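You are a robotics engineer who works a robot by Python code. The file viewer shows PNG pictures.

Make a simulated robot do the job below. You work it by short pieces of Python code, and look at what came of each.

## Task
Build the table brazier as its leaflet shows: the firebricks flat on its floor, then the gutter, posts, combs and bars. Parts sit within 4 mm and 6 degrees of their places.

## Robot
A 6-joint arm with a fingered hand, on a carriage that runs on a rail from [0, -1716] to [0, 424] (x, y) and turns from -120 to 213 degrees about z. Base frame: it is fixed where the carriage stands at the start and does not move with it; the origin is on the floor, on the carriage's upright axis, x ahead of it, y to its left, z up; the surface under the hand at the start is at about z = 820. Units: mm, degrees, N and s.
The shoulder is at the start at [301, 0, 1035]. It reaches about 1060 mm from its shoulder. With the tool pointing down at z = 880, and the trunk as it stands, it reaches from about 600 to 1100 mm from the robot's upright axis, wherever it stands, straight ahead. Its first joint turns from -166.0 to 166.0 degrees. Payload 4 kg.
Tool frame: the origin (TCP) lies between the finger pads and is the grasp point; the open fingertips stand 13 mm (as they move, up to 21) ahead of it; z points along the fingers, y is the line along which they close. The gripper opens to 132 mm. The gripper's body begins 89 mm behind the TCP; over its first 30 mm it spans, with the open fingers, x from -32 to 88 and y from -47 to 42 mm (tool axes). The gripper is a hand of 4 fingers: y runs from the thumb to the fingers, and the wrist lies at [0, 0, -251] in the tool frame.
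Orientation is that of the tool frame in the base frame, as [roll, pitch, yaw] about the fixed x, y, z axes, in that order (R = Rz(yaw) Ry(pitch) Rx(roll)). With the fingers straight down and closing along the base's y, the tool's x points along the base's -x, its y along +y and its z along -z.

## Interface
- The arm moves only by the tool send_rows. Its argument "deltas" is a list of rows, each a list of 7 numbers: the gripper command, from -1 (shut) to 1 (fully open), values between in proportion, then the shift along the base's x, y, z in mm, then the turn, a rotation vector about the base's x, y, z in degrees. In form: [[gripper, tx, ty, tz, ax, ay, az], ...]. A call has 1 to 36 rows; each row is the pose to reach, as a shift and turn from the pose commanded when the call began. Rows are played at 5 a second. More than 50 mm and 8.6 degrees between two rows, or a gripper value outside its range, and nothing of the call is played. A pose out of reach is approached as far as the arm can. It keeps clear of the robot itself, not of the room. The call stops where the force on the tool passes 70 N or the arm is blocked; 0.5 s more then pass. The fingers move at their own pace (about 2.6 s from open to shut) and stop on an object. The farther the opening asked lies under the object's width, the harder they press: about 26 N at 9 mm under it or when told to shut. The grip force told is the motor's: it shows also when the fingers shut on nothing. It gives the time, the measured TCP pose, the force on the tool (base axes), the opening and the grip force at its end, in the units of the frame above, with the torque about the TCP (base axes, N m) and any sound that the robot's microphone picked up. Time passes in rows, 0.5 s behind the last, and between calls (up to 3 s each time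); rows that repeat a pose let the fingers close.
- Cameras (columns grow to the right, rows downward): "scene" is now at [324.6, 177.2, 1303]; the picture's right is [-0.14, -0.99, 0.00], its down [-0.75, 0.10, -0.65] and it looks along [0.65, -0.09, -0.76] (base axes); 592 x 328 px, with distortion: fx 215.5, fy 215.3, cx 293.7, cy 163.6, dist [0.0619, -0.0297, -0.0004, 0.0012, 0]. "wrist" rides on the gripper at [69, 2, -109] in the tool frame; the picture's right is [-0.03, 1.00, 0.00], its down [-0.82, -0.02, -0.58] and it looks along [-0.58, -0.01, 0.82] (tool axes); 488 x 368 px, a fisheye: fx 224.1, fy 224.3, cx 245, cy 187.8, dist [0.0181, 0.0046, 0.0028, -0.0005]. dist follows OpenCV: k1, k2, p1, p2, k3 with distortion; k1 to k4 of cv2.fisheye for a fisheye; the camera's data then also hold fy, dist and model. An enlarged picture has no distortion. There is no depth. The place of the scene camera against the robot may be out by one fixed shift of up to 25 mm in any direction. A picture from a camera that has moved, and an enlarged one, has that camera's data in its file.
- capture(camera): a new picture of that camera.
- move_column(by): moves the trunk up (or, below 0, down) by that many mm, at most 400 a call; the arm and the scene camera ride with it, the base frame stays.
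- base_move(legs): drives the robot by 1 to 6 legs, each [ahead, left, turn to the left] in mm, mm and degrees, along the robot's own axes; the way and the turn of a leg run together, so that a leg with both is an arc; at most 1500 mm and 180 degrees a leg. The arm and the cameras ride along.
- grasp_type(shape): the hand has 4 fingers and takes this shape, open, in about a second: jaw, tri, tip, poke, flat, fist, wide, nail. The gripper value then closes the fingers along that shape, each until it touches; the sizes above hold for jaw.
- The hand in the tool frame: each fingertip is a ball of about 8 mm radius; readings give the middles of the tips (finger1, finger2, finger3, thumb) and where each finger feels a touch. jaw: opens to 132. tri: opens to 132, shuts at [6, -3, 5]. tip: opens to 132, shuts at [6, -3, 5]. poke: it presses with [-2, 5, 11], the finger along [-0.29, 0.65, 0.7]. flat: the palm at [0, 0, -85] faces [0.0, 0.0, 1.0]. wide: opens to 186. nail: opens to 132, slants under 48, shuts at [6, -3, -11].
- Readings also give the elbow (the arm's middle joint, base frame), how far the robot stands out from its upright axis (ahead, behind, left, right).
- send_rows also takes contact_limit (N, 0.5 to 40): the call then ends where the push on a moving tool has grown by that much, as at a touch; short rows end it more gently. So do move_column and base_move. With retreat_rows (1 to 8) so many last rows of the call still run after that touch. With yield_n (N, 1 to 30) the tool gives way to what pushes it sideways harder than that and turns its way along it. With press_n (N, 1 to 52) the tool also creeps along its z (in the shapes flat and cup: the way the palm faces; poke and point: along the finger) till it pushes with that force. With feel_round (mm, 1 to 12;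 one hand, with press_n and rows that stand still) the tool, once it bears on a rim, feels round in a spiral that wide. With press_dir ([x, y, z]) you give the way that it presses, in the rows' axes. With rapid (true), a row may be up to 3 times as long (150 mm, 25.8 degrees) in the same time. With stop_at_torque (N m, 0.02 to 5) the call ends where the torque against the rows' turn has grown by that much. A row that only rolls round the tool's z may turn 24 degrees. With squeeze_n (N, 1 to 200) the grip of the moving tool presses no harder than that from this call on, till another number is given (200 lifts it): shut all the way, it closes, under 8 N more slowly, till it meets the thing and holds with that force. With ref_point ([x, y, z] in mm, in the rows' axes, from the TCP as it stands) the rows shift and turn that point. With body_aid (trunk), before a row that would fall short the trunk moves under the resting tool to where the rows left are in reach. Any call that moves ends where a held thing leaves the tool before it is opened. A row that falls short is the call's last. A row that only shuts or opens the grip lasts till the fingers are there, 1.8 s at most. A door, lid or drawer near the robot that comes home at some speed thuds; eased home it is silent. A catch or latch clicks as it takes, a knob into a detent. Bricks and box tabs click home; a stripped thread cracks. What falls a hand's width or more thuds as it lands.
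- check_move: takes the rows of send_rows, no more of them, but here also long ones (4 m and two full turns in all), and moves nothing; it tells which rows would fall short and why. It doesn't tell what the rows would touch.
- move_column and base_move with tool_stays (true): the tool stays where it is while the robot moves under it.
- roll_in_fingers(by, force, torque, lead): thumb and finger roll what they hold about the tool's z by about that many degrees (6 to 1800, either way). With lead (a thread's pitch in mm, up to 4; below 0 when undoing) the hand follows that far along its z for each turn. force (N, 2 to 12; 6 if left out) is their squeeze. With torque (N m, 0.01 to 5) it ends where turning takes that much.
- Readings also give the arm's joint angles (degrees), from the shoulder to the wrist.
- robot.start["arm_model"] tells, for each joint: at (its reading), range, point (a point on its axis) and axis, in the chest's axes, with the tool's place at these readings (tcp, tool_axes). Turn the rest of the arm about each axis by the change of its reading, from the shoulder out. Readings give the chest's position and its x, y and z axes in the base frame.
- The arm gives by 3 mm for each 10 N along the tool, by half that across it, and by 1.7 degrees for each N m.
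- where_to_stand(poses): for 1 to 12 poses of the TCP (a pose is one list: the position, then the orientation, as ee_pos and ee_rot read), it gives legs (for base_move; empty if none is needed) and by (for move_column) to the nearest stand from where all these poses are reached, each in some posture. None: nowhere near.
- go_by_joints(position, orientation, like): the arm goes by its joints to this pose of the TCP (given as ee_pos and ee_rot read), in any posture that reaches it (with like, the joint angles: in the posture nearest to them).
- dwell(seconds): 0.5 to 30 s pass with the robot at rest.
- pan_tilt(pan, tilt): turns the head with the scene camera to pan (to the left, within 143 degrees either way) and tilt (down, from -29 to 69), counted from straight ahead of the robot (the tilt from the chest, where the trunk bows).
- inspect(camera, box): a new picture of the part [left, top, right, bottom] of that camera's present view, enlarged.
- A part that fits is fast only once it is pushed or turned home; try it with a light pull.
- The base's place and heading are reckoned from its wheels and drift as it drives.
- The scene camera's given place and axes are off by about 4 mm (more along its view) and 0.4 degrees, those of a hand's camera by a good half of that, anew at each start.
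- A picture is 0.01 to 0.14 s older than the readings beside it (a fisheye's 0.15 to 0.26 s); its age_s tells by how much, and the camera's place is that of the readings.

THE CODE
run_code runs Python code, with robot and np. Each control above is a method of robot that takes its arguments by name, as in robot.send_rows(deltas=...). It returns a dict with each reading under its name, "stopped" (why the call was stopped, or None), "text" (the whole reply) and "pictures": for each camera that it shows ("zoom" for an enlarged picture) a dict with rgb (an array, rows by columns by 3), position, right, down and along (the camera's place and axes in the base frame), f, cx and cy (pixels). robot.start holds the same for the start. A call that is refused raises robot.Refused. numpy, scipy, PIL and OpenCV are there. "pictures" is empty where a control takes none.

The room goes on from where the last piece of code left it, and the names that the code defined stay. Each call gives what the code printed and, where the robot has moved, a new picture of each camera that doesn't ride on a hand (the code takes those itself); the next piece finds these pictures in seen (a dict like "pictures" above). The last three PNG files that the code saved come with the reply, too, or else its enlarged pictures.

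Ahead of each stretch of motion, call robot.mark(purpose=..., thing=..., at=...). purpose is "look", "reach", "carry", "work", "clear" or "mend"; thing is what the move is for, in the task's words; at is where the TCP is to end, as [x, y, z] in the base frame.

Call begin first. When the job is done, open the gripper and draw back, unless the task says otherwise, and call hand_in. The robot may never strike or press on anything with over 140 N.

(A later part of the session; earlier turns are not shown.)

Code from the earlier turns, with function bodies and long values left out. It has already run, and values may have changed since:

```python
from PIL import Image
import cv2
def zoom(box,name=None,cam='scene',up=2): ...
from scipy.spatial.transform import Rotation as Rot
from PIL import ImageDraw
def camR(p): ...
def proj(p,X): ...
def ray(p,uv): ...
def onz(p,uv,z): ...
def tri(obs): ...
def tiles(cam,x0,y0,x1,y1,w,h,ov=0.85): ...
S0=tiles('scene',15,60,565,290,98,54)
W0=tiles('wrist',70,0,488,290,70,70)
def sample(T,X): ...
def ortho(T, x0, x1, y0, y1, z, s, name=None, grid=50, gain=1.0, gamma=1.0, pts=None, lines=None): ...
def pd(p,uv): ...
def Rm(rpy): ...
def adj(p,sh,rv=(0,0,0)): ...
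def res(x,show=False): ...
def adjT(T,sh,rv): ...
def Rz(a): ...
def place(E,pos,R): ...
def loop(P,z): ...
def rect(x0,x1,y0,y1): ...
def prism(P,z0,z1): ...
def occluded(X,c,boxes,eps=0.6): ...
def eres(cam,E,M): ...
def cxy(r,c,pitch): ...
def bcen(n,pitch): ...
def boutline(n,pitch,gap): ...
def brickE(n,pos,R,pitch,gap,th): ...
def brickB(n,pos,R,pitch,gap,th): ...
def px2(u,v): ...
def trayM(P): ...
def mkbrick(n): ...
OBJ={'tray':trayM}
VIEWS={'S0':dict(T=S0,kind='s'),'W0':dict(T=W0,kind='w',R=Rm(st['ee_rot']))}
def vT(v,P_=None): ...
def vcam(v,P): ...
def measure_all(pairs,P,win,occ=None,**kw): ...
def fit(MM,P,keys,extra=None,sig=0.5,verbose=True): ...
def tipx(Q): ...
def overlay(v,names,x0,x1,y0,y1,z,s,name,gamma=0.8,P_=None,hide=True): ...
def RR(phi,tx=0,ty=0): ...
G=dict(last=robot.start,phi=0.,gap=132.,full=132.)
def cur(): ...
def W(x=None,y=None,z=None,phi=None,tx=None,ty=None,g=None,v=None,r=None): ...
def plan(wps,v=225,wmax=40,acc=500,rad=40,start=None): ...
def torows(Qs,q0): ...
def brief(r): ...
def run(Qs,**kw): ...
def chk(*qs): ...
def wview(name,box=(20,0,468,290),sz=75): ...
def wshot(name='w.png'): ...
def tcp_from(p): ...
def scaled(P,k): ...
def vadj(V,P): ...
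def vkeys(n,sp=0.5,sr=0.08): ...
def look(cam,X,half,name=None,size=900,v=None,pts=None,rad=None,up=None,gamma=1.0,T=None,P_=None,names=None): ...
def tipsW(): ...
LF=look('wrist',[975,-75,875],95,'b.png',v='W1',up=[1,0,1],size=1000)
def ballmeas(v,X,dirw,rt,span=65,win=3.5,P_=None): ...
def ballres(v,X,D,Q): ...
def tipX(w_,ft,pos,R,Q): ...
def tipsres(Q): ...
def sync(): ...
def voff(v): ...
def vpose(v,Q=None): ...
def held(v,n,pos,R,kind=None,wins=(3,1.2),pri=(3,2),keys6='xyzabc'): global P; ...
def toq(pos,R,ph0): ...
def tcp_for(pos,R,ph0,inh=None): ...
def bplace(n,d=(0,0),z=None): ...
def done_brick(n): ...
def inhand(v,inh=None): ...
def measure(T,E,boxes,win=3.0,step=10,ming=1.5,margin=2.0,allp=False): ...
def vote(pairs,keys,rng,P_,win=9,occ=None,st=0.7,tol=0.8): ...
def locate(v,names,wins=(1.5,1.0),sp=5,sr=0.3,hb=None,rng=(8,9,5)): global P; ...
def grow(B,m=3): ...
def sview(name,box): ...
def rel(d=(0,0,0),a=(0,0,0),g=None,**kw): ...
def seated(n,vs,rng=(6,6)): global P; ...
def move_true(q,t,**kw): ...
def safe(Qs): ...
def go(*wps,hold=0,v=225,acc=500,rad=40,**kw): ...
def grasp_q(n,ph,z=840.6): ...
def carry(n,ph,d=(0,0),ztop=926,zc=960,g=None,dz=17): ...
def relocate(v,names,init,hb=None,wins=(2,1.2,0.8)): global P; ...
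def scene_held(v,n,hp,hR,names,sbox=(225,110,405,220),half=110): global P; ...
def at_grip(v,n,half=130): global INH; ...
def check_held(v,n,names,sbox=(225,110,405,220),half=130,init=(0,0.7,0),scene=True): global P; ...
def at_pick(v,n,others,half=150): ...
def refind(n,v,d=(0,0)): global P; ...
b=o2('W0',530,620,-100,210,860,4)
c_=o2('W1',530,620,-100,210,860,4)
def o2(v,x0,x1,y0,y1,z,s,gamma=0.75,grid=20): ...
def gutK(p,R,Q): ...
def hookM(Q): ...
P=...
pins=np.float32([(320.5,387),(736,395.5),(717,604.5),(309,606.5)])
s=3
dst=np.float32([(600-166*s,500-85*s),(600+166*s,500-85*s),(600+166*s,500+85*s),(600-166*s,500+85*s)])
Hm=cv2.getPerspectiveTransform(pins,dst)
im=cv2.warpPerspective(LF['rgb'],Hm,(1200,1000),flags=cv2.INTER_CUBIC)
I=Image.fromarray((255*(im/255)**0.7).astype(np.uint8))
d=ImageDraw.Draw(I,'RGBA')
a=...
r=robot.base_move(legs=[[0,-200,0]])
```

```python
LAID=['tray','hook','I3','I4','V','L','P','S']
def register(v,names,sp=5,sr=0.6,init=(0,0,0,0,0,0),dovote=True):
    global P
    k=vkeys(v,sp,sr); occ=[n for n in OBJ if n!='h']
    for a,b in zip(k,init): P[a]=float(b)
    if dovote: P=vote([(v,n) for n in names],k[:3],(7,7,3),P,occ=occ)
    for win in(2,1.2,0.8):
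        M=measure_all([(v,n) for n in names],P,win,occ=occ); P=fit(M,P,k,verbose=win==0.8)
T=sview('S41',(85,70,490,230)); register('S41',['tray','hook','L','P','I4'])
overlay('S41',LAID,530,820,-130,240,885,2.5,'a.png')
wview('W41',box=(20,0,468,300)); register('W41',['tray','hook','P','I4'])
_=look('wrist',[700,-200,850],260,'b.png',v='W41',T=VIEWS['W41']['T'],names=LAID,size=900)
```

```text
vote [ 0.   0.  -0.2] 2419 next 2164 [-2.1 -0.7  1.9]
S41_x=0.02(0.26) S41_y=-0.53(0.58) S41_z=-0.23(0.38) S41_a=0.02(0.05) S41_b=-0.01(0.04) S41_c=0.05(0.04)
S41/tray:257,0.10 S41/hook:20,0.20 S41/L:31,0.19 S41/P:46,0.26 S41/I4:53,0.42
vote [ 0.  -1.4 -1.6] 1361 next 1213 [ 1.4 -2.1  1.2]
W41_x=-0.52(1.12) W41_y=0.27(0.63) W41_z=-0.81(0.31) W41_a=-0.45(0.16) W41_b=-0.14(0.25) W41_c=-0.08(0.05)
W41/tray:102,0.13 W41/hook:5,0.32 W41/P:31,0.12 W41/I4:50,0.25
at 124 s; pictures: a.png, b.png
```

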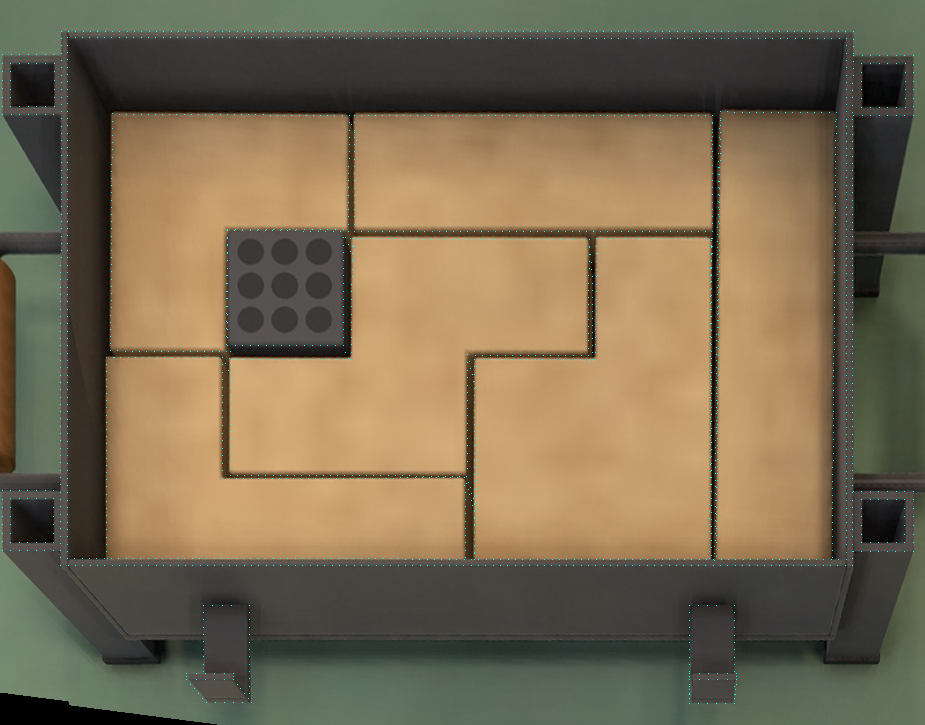

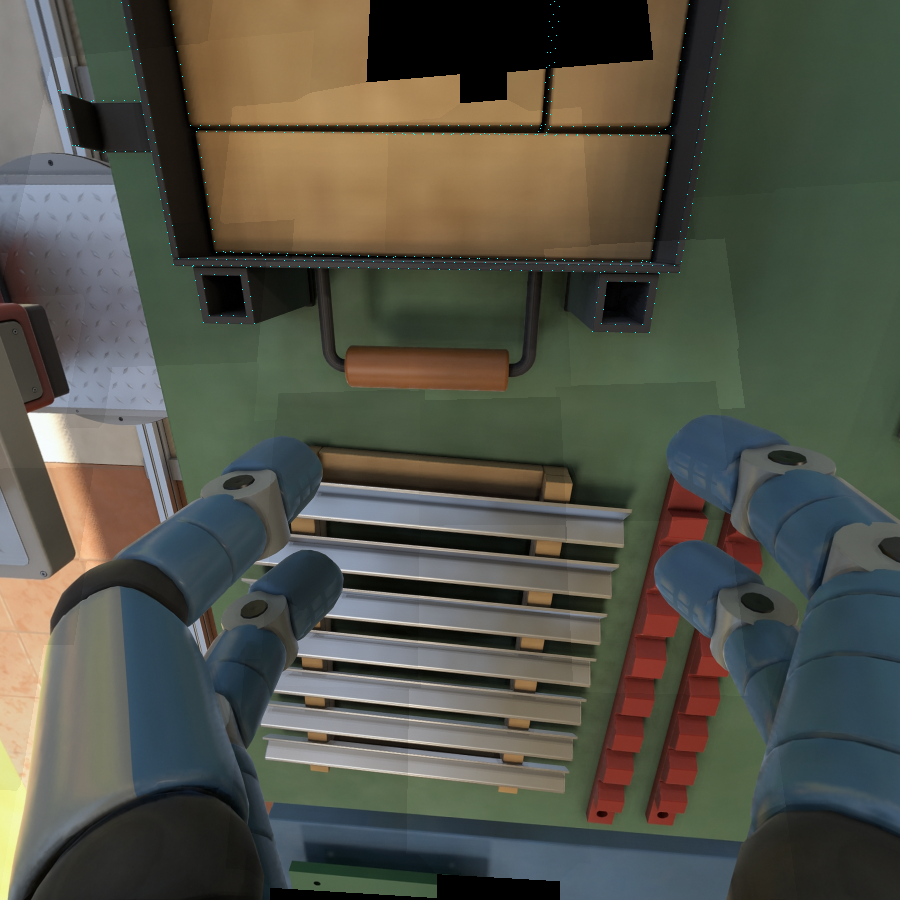

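```python
r=go(W(985,-340,935,-55,0,0,g=54,r=60),W(P['gx'],P['gy'],876,P['ga'],0,0,g=52),hold=2)
sync(); wview('W42'); k=vkeys('W42',1.0,0.1)
P['gl']=140.;P['gw']=16.;P['gt']=2.2
for win in(3,1.5,0.9):
    M=measure_all([('W42','gut'),('W0','gut'),('S41','gut')],P,win,occ=['gut']); P=fit(M,P,['gx','gy','ga','gl','gw','gh','gt']+k,verbose=win<1)
p,R=vpose('W42'); q=toq(p,R,-52); print(q,cur())
_=look('wrist',[P['gx'],P['gy'],835],150,'a.png',v='W42',T=VIEWS['W42']['T'],names=['gut'],size=900)
```

```text
t=126.9 q=[1042.8  -371.5   875.3   -52.3     0.02    0.14] F=[-0.4, -0.7, 0.1] T=[-0.01, 0.01, 0.02] gap=53.0 grip=0.0 | stop: None | mean force: [0.3, 0.33, -0.33] ; joints allow a turn about the tool's z of: [220.0, -120.0]
gx=1042.15(0.18) gy=-373.91(0.13) ga=-52.33(0.03) gl=139.00(0.17) gw=16.33(0.05) gh=21.08(0.15) gt=2.86(0.07) W42_x=-0.51(0.50) W42_y=0.58(0.62) W42_z=-0.66(0.50) W42_a=0.03(0.09) W42_b=0.02(0.09) W42_c=-0.07(0.05)
W42/gut:101,0.05 W0/gut:154,0.09 S41/gut:128,0.09
[1041.61 -372.69  875.15  -52.45    0.15    0.07] [1042.24 -373.28  875.86  -52.39    0.12    0.04   52.  ]
at 127 s; pictures: scene, a.png
```

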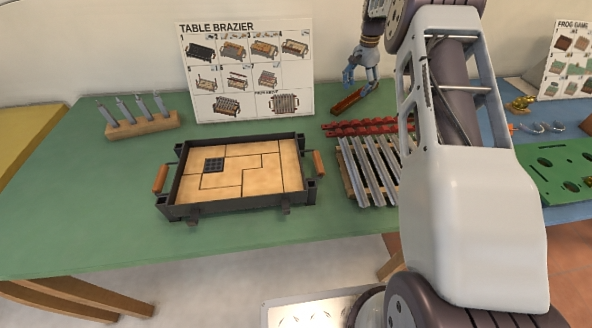

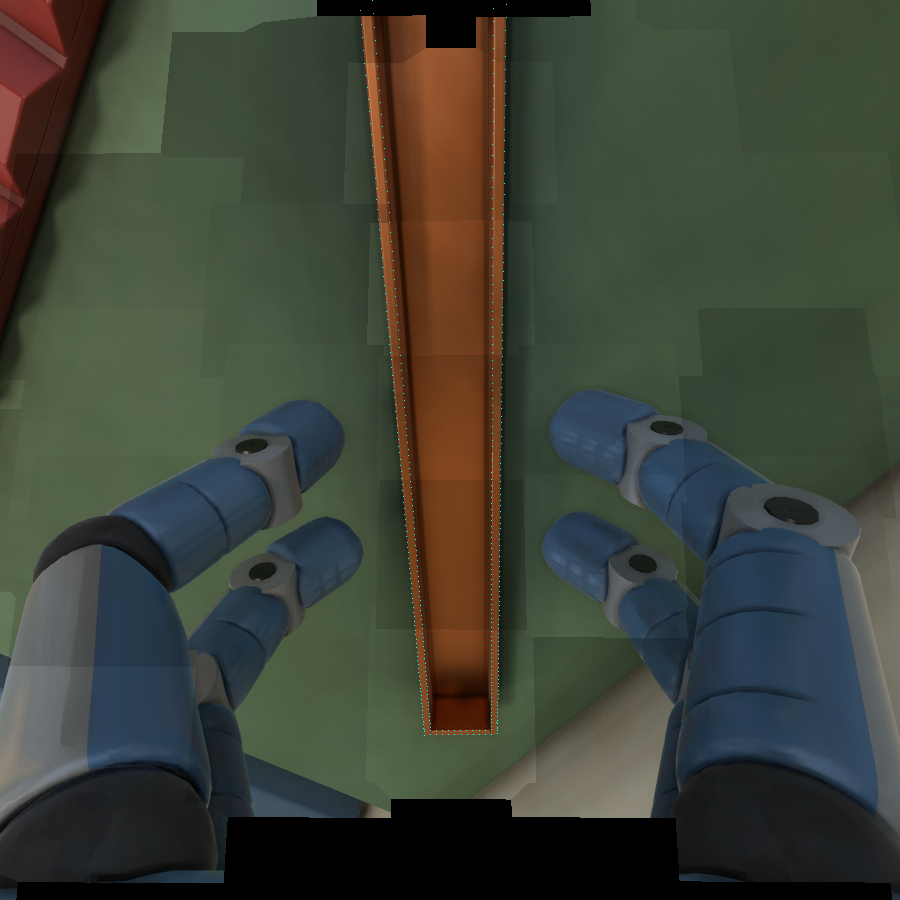

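```python
r=go(move_true(q,[P['gx'],P['gy'],840.0,P['ga'],0,0]),v=100)
c=cur(); r=run(np.array([np.r_[c[:6],20]]*3)); print(r['fingertips'])
assert r['grip_force']>18
sync(); wview('W43',box=(30,0,460,290)); vkeys('W43')
hp,hR=held('W43','gut',[P['gx'],P['gy'],P['zt']+P['gh']],Rz(P['ga']),kind=gutK,wins=(3,1.5,0.9),pri=(2,1),keys6='xyzc'); p,R=vpose('W43'); INH=(R.T@(hp-p),R.T@hR); print(INH[0],toq(p,R,-52))
_=look('wrist',hp,120,'a.png',v='W43',T=VIEWS['W43']['T'],names=['h'],size=700)
```

```text
t=127.8 q=[1041.1  -373.5   836.8   -52.3     0.02    0.14] F=[0.1, -0.4, 0.4] T=[-0.01, 0.01, -0.03] gap=53.0 grip=0.1 | stop: None | joints allow a turn about the tool's z of: [220.0, -120.0]
t=129.7 q=[1041.1  -373.5   836.5   -52.4     0.02    0.14] F=[-1.1, -0.9, -0.1] T=[0.03, 0.01, -0.02] gap=30.9 grip=25.9 | stop: None | mean force: [0.2, 0.07, 0.02] ; touch: [[18.0, 17.2, 3.1], [-18.7, 17.1, 4.2], [-18.1, -15.4, 4.9], [17.7, -16.7, 3.4]] ; joints allow a turn about the tool's z of: [220.0, -120.0]
[[17.8, 21.3, 3.7], [-18.3, 22.9, 4.0], [-18.6, -21.1, 3.3], [17.8, -20.7, 3.9]]
hx=0.01(1.22) hy=-0.00(1.59) hz=-0.35(0.42) hc=-0.10(0.06)
W43/h:76,0.04
[-0.32  0.44 -3.65] [1041.62 -373.92  836.42  -52.46    0.08    0.02]
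at 130 s; pictures: scene, a.png
```

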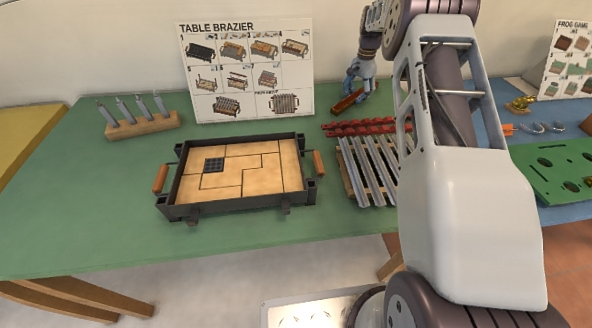

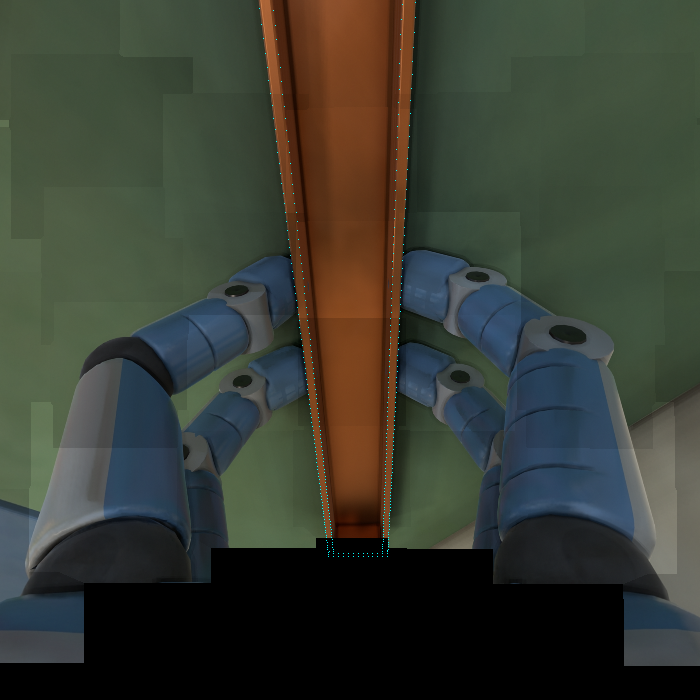

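```python
def tplace(x,y,z): return np.array([P['bx'],P['by'],0])+Rz(P['ba'])@np.array([x,y,0])+[0,0,z]
GT=tplace(-121.4,0,925); q=tcp_for(GT,Rz(P['ba']-90),-90); c=cur(); print(q); assert abs(q[3]+90)<5
robot.mark(purpose='carry',thing='gutter',at=[568,55,912])
r=go(W(c[0],c[1],c[2]+25,v=80,r=12),W(990,-355,935,-54,r=50),W(700,-90,945,-82,r=90),W(q[0],q[1]-8,942,*q[3:],r=15),W(*q,v=80),v=200,acc=350,hold=2)
assert not r['stopped']; OBJ.pop('gut'); OBJ.pop('h',None)
def check_part(v,kind,names,sbox,half=150,init=(0,0.5,-0.5),pri=(0.7,1.0),keys6='xyzabc',off=(0,0,-10),m=3):
    global P
    sync(); wview(v); vkeys(v); hp,hR=inhand(v)
    relocate(v,names,init,hb=grow(kind(hp,hR,P)[1],m),wins=(2.5,1.5,0.8))
    hp,hR=held(v,None,*inhand(v),kind=kind,pri=pri,keys6=keys6,wins=(2,1)); print('wrist:',hp,Rot.from_matrix(hR).as_euler('zyx',degrees=True)[::-1])
    s='S'+v; T=sview(s,sbox); k=vkeys(s,1.0,0.08); VIEWS[s]['boxes']=grow(kind(hp,hR,P)[1],10)
    for win in(2,1): M=measure_all([(s,a) for a in names],P,win,occ=[a for a in OBJ if a!='h']); P=fit(M,P,k,verbose=False)
    VIEWS[s]['boxes']=[]
    hp,hR=held([v,s],None,hp,hR,kind=kind,pri=(1.5,1),wins=(2.5,1.5,0.9)); print('both:',hp,Rot.from_matrix(hR).as_euler('zyx',degrees=True)[::-1])
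    ims=[np.array(look(c_,hp+off,half,v=u,T=VIEWS[u]['T'],names=['h']+names,size=700,gamma=0.7)['I']) for c_,u in(('wrist',v),('scene',s))]
    Image.fromarray(np.hstack(ims)).save('a.png'); return hp,hR
hp,hR=check_part('W44',gutK,LAID,(145,130,335,240),half=160); print(GT)
```

```text
[567.74  55.31 921.35 -90.08   0.07  -0.03]
t=134.4 q=[570.5  53.8 926.3 -90.1   0.    0.2] F=[-0.8, -0.1, -1.6] T=[0.02, -0.02, 0.01] gap=30.8 grip=25.8 | stop: None | mean force: [0.08, -0.14, -2.18] ; touch: [[17.8, 17.2, 4.1], [-17.8, 16.8, 4.4], [-17.8, -16.1, 3.3], [18.1, -16.1, 3.3]] ; joints allow a turn about the tool's z of: [130.0, -210.0]
W44_x=0.76(0.30) W44_y=1.27(0.45) W44_z=-1.61(0.33) W44_a=0.04(0.10) W44_b=0.22(0.10) W44_c=-0.06(0.08)
W44/tray:31,0.31 W44/I3:36,0.20 W44/V:32,0.07 W44/L:34,0.12 W44/P:12,0.20 W44/S:48,0.23
hx=0.14(0.08) hy=0.03(0.70) hz=0.09(0.39) ha=0.29(0.36) hb=-0.06(0.99) hc=0.01(0.06)
W44/h:88,0.20
wrist: [570.97  54.31 929.48] [  0.01   0.26 -90.01]
hx=-0.14(0.06) hy=-0.80(0.15) hz=-2.04(0.11) ha=0.08(0.09) hb=0.28(0.25) hc=-0.01(0.05)
W44/h:88,0.27 SW44/h:237,0.13
both: [570.83  53.51 927.44] [  0.09   0.54 -90.02]
[568.17  54.98 925.  ]
at 134 s; pictures: scene, a.png
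```

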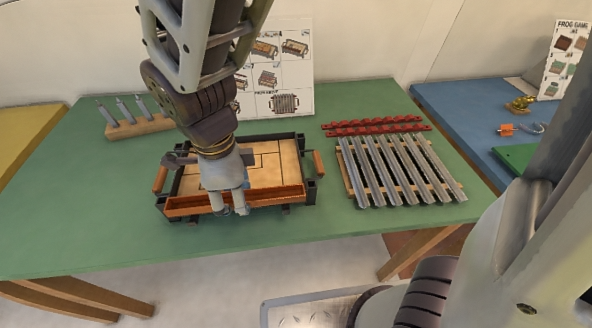

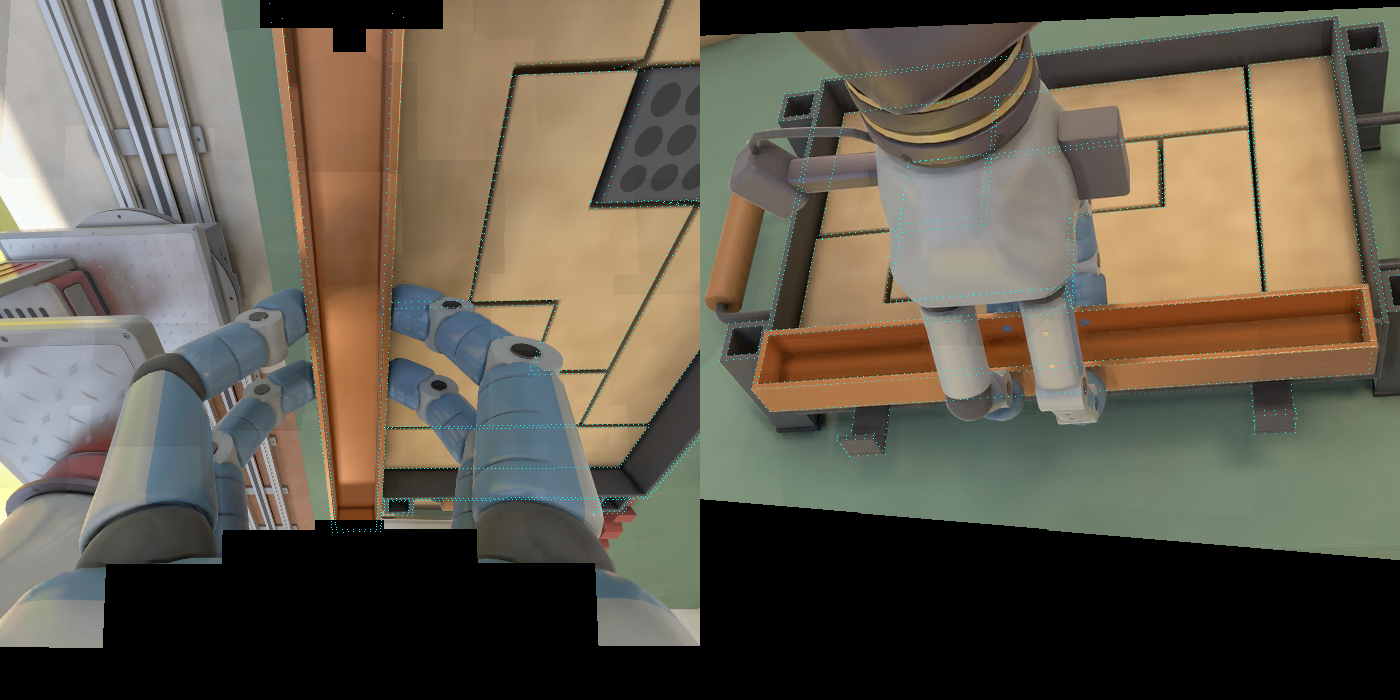

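```python
r=go(rel((-3.0,1.3,-4),r=2),rel((-3.0,1.3,-15)),v=40,contact_limit=3,hold=2)
hp,hR=check_part('W45',gutK,LAID,(145,130,335,240),half=160,init=(0.7,1,-1.5)); print(GT)
```

```text
t=135.9 q=[566.2  56.3 913.8 -90.    0.    0.2] F=[0.1, 0.6, -2.4] T=[0.02, -0.03, 0.04] gap=30.9 grip=26.2 | stop: stopped in row 5: the force on the tool changed by as much as was asked; the commanded pose now lies on the row's line, as far along as the tool got | mean force: [1.47, -0.56, 3.75] ; touch: [[17.9, 17.2, 4.1], [-17.8, 17.0, 3.7], [-17.7, -15.8, 4.0], [18.3, -15.6, 4.0]] ; joints allow a turn about the tool's z of: [130.0, -210.0] ; stopped in row 5: the force on the tool changed by as much as was asked; the commanded pose now lies on the row's line, as far along as the tool got
W45_x=0.82(0.22) W45_y=1.26(0.40) W45_z=-0.49(0.29) W45_a=0.06(0.09) W45_b=0.08(0.08) W45_c=0.07(0.07)
W45/tray:38,0.14 W45/I3:33,0.14 W45/I4:1,0.00 W45/V:26,0.10 W45/L:34,0.17 W45/P:11,0.09 W45/S:44,0.19
hx=0.04(0.08) hy=0.03(0.70) hz=0.40(0.41) ha=0.16(0.39) hb=-0.06(0.99) hc=0.03(0.06)
W45/h:83,0.20
wrist: [566.37  55.76 916.9 ] [ -0.04   0.13 -90.  ]
hx=-0.04(0.06) hy=-1.28(0.16) hz=-1.58(0.12) ha=0.15(0.09) hb=0.23(0.25) hc=0.02(0.05)
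W45/h:82,0.19 SW45/h:236,0.14
both: [566.33  54.48 915.32] [  0.12   0.36 -89.98]
[568.17  54.98 925.  ]
at 136 s; pictures: scene, a.png
```

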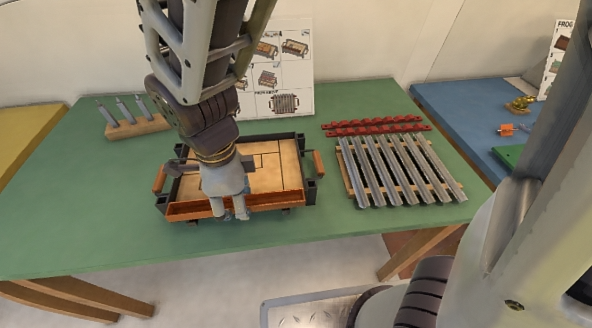

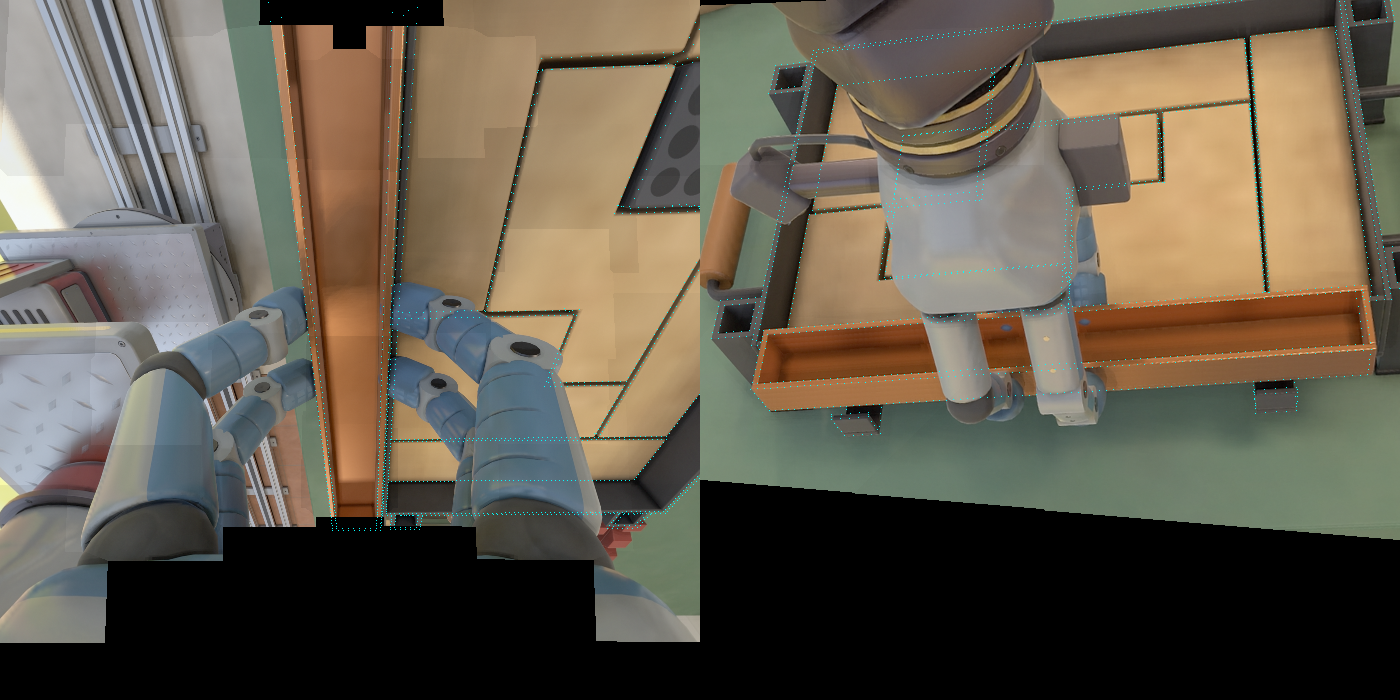

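```python
r=go(rel((2.4,0.3,0.2)),v=15,hold=2)
hp,hR=check_part('W46',gutK,LAID,(145,130,335,240),half=160,init=(0.7,1,-1)); print(GT)
```

```text
t=137.1 q=[568.1  56.1 912.7 -90.    0.    0.2] F=[-1.3, 0.4, -1.8] T=[-0.01, -0.01, -0.02] gap=30.9 grip=26.4 | stop: None | mean force: [0.03, 0.02, -1.79] ; touch: [[17.7, 16.0, 4.1], [-17.6, 16.7, 4.1], [-18.7, -15.9, 4.3], [18.2, -16.5, 3.3]] ; joints allow a turn about the tool's z of: [130.0, -210.0]
W46_x=0.72(0.29) W46_y=1.13(0.46) W46_z=-0.03(0.33) W46_a=0.02(0.10) W46_b=0.33(0.10) W46_c=0.09(0.08)
W46/tray:26,0.19 W46/I3:35,0.21 W46/V:27,0.10 W46/L:34,0.17 W46/P:10,0.16 W46/S:47,0.24
hx=0.05(0.08) hy=0.03(0.70) hz=0.28(0.41) ha=0.29(0.39) hb=-0.04(0.99) hc=0.03(0.06)
W46/h:81,0.20
wrist: [568.92  55.21 917.2 ] [  0.15   0.28 -89.91]
hx=-0.19(0.07) hy=-0.97(0.16) hz=-2.45(0.13) ha=0.10(0.10) hb=0.05(0.26) hc=0.00(0.06)
W46/h:81,0.36 SW46/h:233,0.14
both: [568.73  54.24 914.75] [  0.25   0.32 -89.91]
[568.17  54.98 925.  ]
at 137 s; pictures: scene, a.png
```

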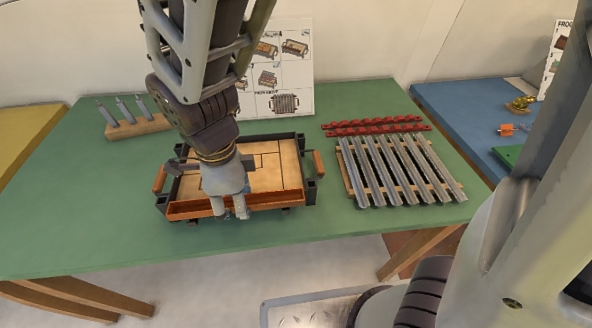

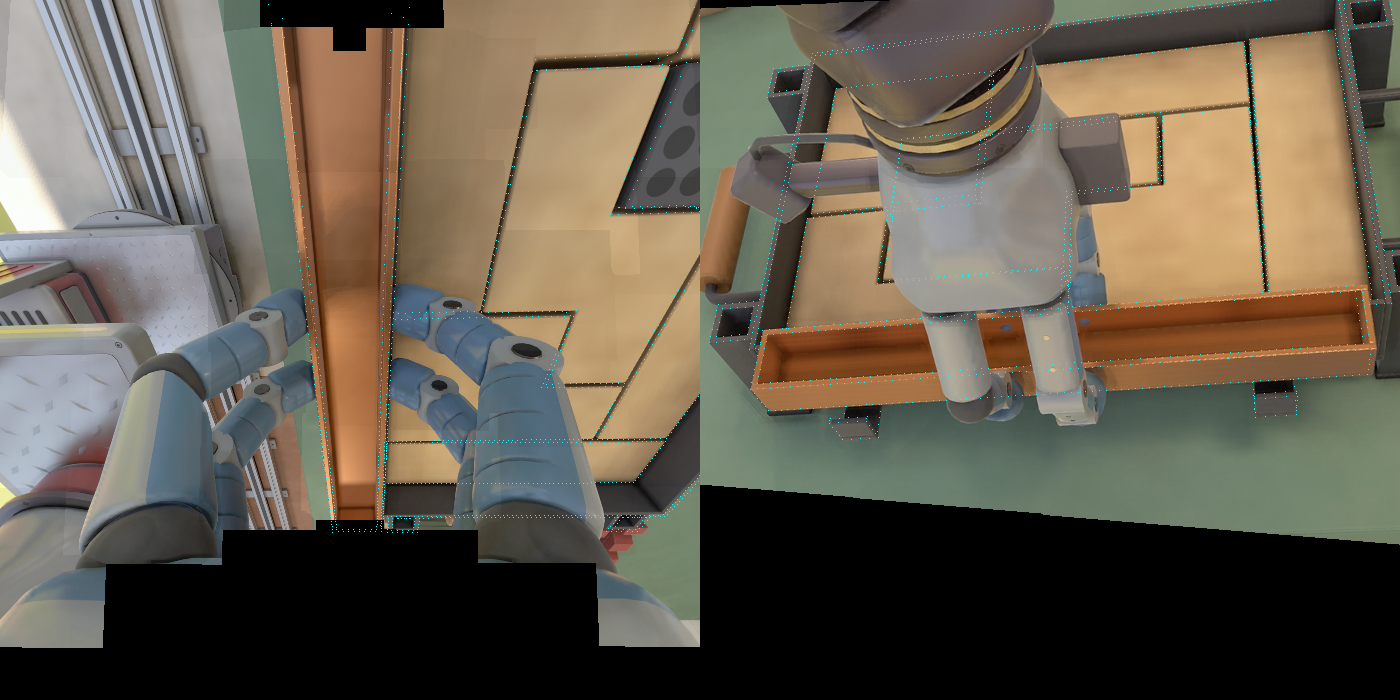

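```python
robot.mark(purpose='clear',thing='gutter',at=[680,55,1000])
c=cur(); r=run(np.array([np.r_[c[:6],48]]*2))
c=cur(); r=go(W(c[0],c[1],c[2]+25,v=100,r=15),W(730,40,1010,-75,0,0,g=60),hold=2)
P['gx'],P['gy'],P['ga']=568.2,54.9,-90.
OBJ['gut']=lambda Q: gutK([Q['gx'],Q['gy'],Q['gz']],Rz(Q['ga']),Q); P['gz']=P['hz_']+P['gh']
T=sview('S47',(145,130,335,240)); register('S47',['tray','L','P','S'],sp=1,sr=0.08,dovote=False)
P=vote([('S47','gut')],['gx','gy'],(4,8),P,occ=['gut','tray','hook'])
for win in(2,1): M=measure_all([('S47','gut')],P,win,occ=['gut','tray','hook']); P=fit(M,P,['gx','gy','ga'],verbose=win==1)
print(tplace(-122,0,0))
overlay('S47',LAID+['gut'],520,680,-130,240,890,3.2,'a.png')
```

```text
t=138.7 q=[568.   56.  912.2 -90.    0.    0.2] F=[1.0, 1.0, -0.3] T=[0.01, 0.04, 0.01] gap=48.1 grip=0.1 | stop: None | mean force: [0.16, 0.03, -0.71] ; joints allow a turn about the tool's z of: [130.0, -210.0]
t=140.8 q=[ 731.2    38.8  1011.8   -75.3    -0.07   -0.12] F=[-0.3, 0.8, 0.3] T=[0.02, 0.0, -0.01] gap=59.8 grip=0.0 | stop: None | mean force: [-0.18, -0.1, 0.22] ; joints allow a turn about the tool's z of: [150.0, -180.0]
S47_x=0.09(0.24) S47_y=-0.20(0.46) S47_z=-0.08(0.33) S47_a=-0.01(0.04) S47_b=0.00(0.03) S47_c=0.03(0.03)
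S47/tray:256,0.13 S47/L:32,0.17 S47/P:46,0.21 S47/S:50,0.58
vote [0.9 1.1] 1069 next 1045 [ 0.9 -2.4]
gx=569.17(0.06) gy=56.06(0.21) ga=-90.22(0.04)
S47/gut:137,0.17
[567.57  54.98   0.  ]
at 141 s; pictures: scene, a.png
```

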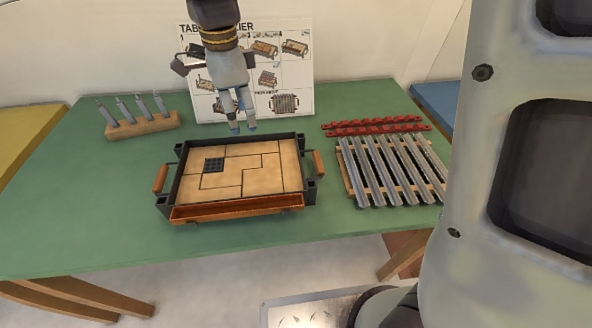

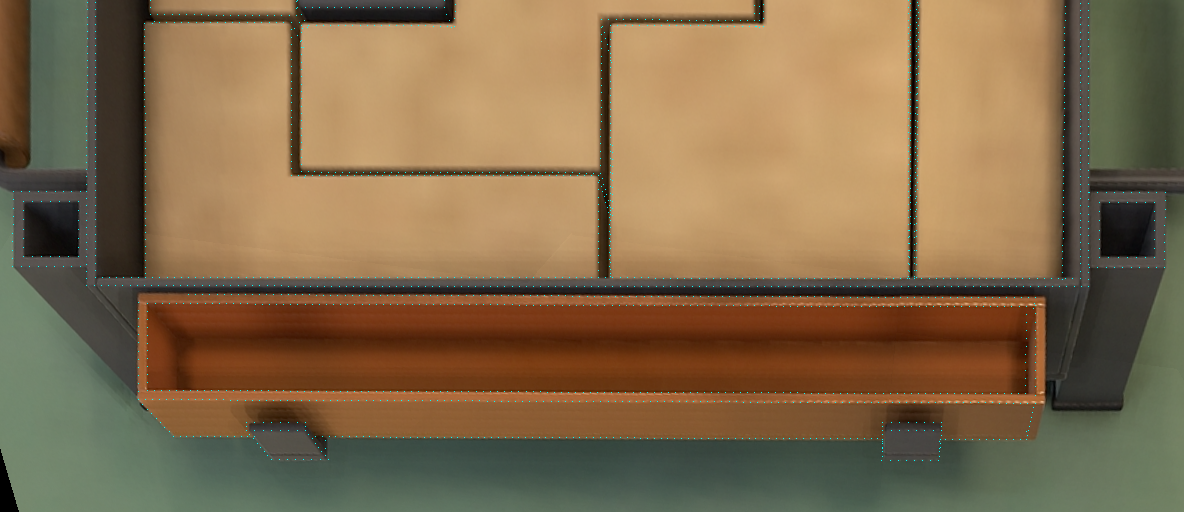

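```python
a=look('scene',[965,390,890],115,v='S0',T=S0,size=700,up=[0,0,1]); b=look('scene',[965,390,890],115,v='S41',T=VIEWS['S41']['T'],size=700,up=[0,0,1])
c_=look('wrist',[965,390,880],115,v='W2',T=VIEWS['W2']['T'],size=700,up=[0,0,1]); d_=look('wrist',[965,390,890],115,v='W0',T=W0,size=700,up=[0,0,1])
Image.fromarray(np.vstack([np.hstack([np.array(a['I']),np.array(b['I'])]),np.hstack([np.array(c_['I']),np.array(d_['I'])])])).save('a.png')
LK=(a,b,c_,d_)
```

```text
at 141 s; pictures: a.png
```

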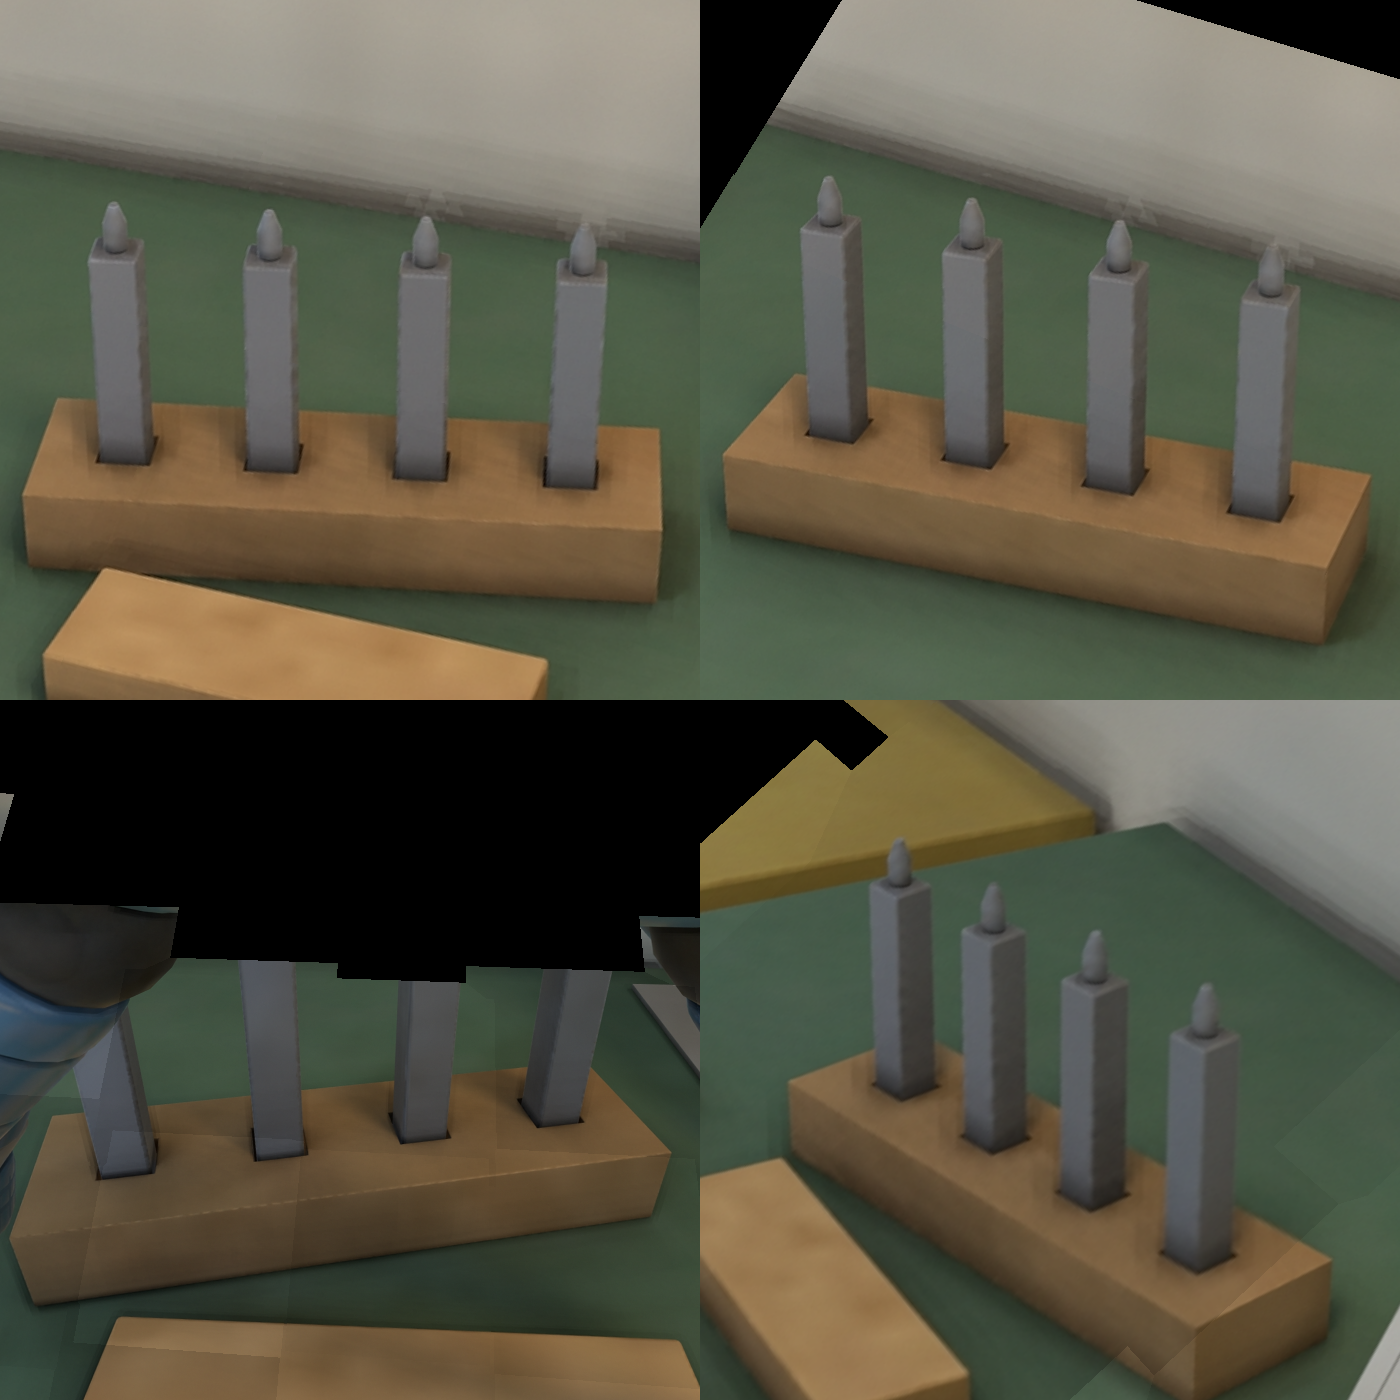

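```python
a,b,c_,d_=LK
tipsP=[((113,203),(128,177),(200,139)),((269,210),(272,199),(293,184)),((426,218),(419,221),(396,231)),((585,224),(572,243),(507,284))]
PT=[]
for t in tipsP:
    X,e=tri([(a,t[0]),(b,t[1]),(d_,t[2])]); PT.append(X); print(X,np.round(e,1))
for t in [((24,493),(24,455),(89,380)),((662,531),(625,567),(496,626)),((659,430),(670,475),(631,560))]:
    print(tri([(a,t[0]),(b,t[1]),(d_,t[2])]))
PT=np.array(PT); pc=PT.mean(0)
P.update(kx=pc[0],ky=pc[1],ka=13.7,kp=50.,kl=105.,kw=24.,kz=849.5,kh=9.,pw=7.8,pz=926.,plen=104.)
def postK(p,R,Q):
    w_=Q['pw']; E=prism(rect(-w_,w_,-w_,w_),-Q['plen'],0)
    return place(E,p,R),[(np.array(p),R,[-w_,-w_,-Q['plen']],[w_,w_,0]),(np.array(p),R,[-4.5,-4.5,0],[4.5,4.5,16])]
def holdM(Q):
    R=Rz(Q['ka']); p=np.array([Q['kx'],Q['ky'],0]); E=prism(rect(-Q['kw'],Q['kw'],-Q['kl'],Q['kl']),Q['zt'],Q['kz'])
    return place(E,p,R),[(p,R,[-Q['kw'],-Q['kl'],Q['zt']],[Q['kw'],Q['kl'],Q['kz']])]
OBJ['holder']=holdM
for i in range(4):
    P[f'p{i}x'],P[f'p{i}y'],P[f'p{i}a']=PT[i,0],PT[i,1],13.7
    OBJ[f'p{i}']=(lambda i:lambda Q: postK([Q[f'p{i}x'],Q[f'p{i}y'],Q['pz']],Rz(Q[f'p{i}a']),Q))(i)
PN=['holder']+[f'p{i}' for i in range(4)]
for win in(3,1.5,1):
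    M=measure_all([(v,n) for v in('S0','S41','W0','W2') for n in PN],P,win,occ=PN,step=7)
    P=fit(M,P,['kx','ky','ka','kl','kw','kz','pw','pz']+[f'p{i}{a}' for i in range(4) for a in 'xya'],verbose=win==1)
ims=[np.array(look('scene',[965,390,890],115,v=v,T=VIEWS[v]['T'],size=700,up=[0,0,1],names=PN)['I']) for v in('S0','W0')]
Image.fromarray(np.hstack(ims)).save('a.png')
```

```text
[945.64 463.65 941.52] [0.3 0.3 0.1]
[956.75 414.41 941.81] [0.3 0.1 0.2]
[968.72 366.09 941.73] [0.2 0.3 0.1]
[980.39 317.42 941.98] [0.2 0.4 0.3]
(array([909.03, 484.64, 847.82]), [0.44507763154786006, 0.6388400504121783, 0.20683006556788203])
(array([958.3 , 281.6 , 847.22]), [0.5886346771816071, 0.6520915690731366, 0.35717289054377227])
(array([1015.68,  295.33,  847.17]), [0.2402874711815323, 0.4580122244330564, 0.26039422149662783])
kx=963.94(0.18) ky=389.63(0.16) ka=13.49(0.09) kl=104.43(0.13) kw=24.51(0.12) kz=850.41(0.17) pw=7.60(0.03) pz=925.89(0.13) p0x=944.92(0.14) p0y=463.25(0.13) p0a=13.24(0.58) p1x=956.63(0.13) p1y=414.68(0.11) p1a=13.64(0.55) p2x=968.32(0.14) p2y=366.02(0.11) p2a=13.24(0.60) p3x=980.07(0.14) p3y=317.42(0.10) p3a=13.59(0.55)
S0/holder:68,0.18 S0/p0:36,0.19 S0/p1:36,0.10 S0/p2:36,0.13 S0/p3:46,0.40 S41/holder:72,0.44 S41/p0:35,0.28 S41/p1:35,0.16 S41/p2:36,0.20 S41/p3:36,0.23 W0/holder:39,0.45 W0/p0:34,0.14 W0/p1:34,0.17 W0/p2:35,0.21 W0/p3:34,0.25 W2/holder:13,0.03 W2/p0:13,0.45 W2/p1:12,0.10 W2/p2:9,0.32 W2/p3:7,0.30
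at 141 s; pictures: a.png
```

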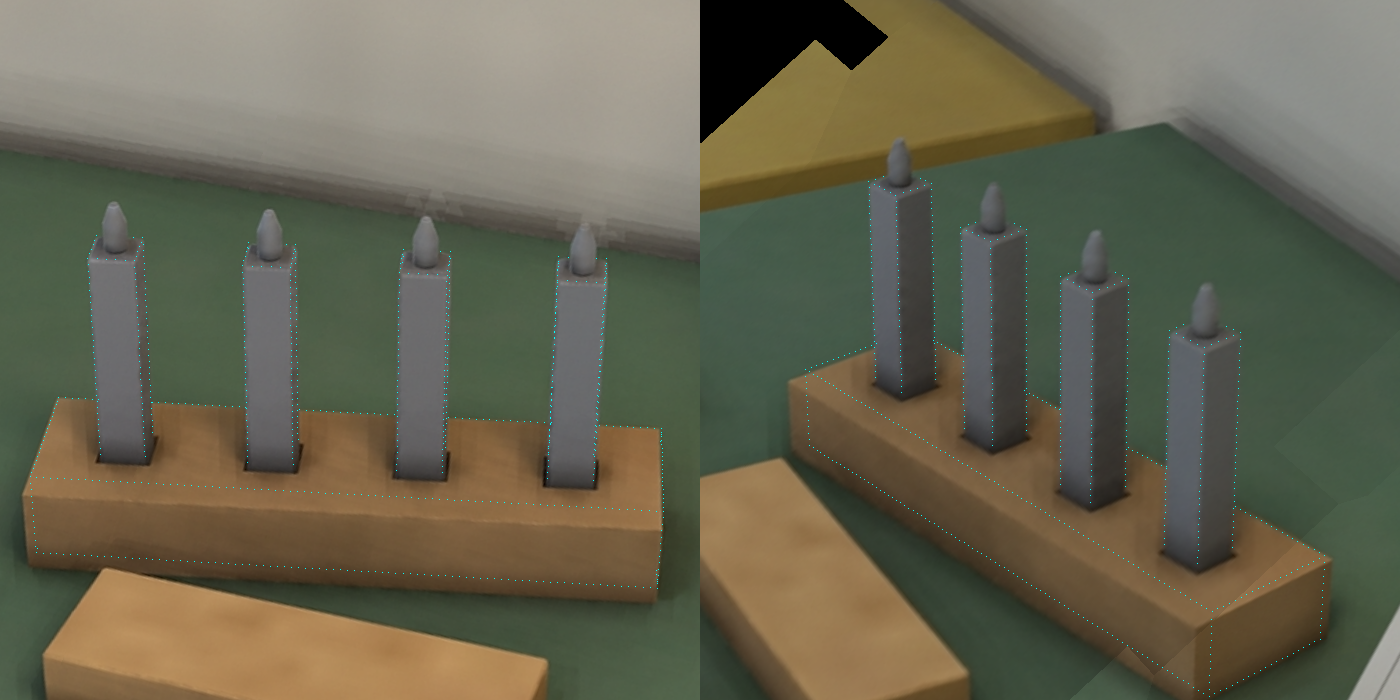

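```python
P['kw']=30.;P['kz']=847.4;P['kx']=962.6;P['ky']=390.2
robot.mark(purpose='reach',thing='post',at=[980,317,918])
r=robot.grasp_type(shape='tri'); G['last']=r; G['full']=132.; G['gap']=132.; brief(r); print(r['fingertips'])
r=robot.base_move(legs=[[0,280,-0.5]]); G['last']=r; brief(r); print(r['robot x, y, heading'],r['chest position'])
sync(); print(cur())
chk((900,317,990,-76),(980,317,918,-76),(980,317,1015,-76),(945,463,918,-76),(945,463,985,-76),(774,-111,1010,-90),(604,-111,1010,-90),(604,221,1010,-90),(604,221,920,-90))
chk((895,-385,950,-90),(895,-385,835,-90),(685,-490,860,0),(604,55,945,-90))
```

```text
t=141.7 q=[ 731.4    38.7  1011.8   -75.3    -0.07   -0.12] F=[0.4, -0.5, -0.6] T=[-0.02, 0.0, -0.03] gap=124.5 grip=0.0 | stop: None | 
[[17.9, 73.1, 4.7], [-18.1, 73.1, 5.0], [-18.8, -73.9, 5.3], [18.0, -73.8, 5.1]]
t=143.9 q=[ 733.5   313.6  1010.6   -76.1    -0.07   -0.12] F=[-0.3, -0.3, -0.4] T=[0.01, -0.01, 0.0] gap=131.6 grip=0.0 | stop: None | 
[-1.5, 86.1, -0.4] [300.8, 81.9, 1035.9]
[ 733.23  312.59 1011.25  -75.93   -0.15   -0.23  132.  ]
every row is in reach
fingertips at the last pose, as now bent (base frame): [[679.0, 240.0, 915.0], [679.0, 204.0, 915.0], [532.0, 204.0, 915.0], [530.0, 240.0, 915.0]]
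every row is in reach
fingertips at the last pose, as now bent (base frame): [[679.0, 74.0, 940.0], [679.0, 38.0, 940.0], [532.0, 38.0, 940.0], [530.0, 74.0, 940.0]]
at 144 s; pictures: scene
```

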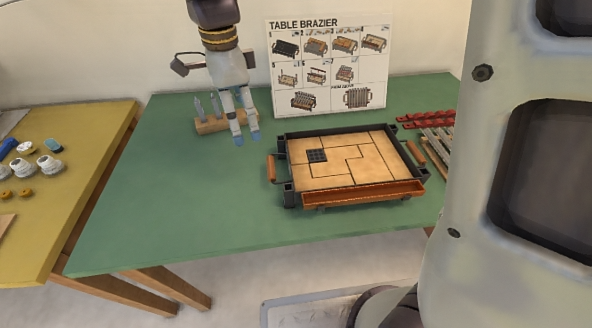

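```python
T=sview('S48',(255,110,440,220)); register('S48',['tray','gut','L','P','I4'])
r=go(W(975,312.5,975,-76.5,0,0,g=40,r=15),W(984.4,312.3,962,-76.5,0,0,g=40),hold=2); print(r['fingertips'])
sync(); wview('W49',box=(60,0,430,290)); relocate('W49',PN,(0,0,0),wins=(4,2,1)); p,R=vpose('W49'); q=toq(p,R,-76); print(q,cur())
_=look('wrist',[P['p3x'],P['p3y'],915],110,'a.png',v='W49',T=VIEWS['W49']['T'],names=PN,size=800)
```

```text
vote [ 0.   0.  -0.2] 3389 next 3100 [-1.4  2.1  1.9]
S48_x=-0.25(0.25) S48_y=0.47(0.53) S48_z=-1.20(0.52) S48_a=-0.08(0.05) S48_b=-0.09(0.04) S48_c=0.02(0.03)
S48/tray:258,0.12 S48/gut:131,0.15 S48/L:21,0.10 S48/P:33,0.18 S48/I4:38,0.16
t=146.5 q=[986.2  312.9  960.8  -76.4   -0.14   0.17] F=[-0.9, -1.1, 0.0] T=[-0.01, 0.02, -0.01] gap=40.0 grip=0.2 | stop: None | mean force: [-0.11, 0.0, 0.32] ; joints allow a turn about the tool's z of: [160.0, -170.0]
[[18.0, 25.6, 4.8], [-18.3, 26.0, 4.6], [-18.6, -26.6, 5.6], [17.7, -27.8, 4.8]]
W49_x=-1.65(0.40) W49_y=1.46(0.57) W49_z=0.17(0.57) W49_a=0.06(0.18) W49_b=-0.18(0.11) W49_c=-0.10(0.08)
W49/holder:32,0.09 W49/p1:18,0.24 W49/p2:25,0.14 W49/p3:24,0.24
[985.19 312.85 960.49 -76.49  -0.07  -0.11] [986.62 311.31 960.35 -76.39  -0.13   0.07  40.  ]
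at 146 s; pictures: scene, a.png
```

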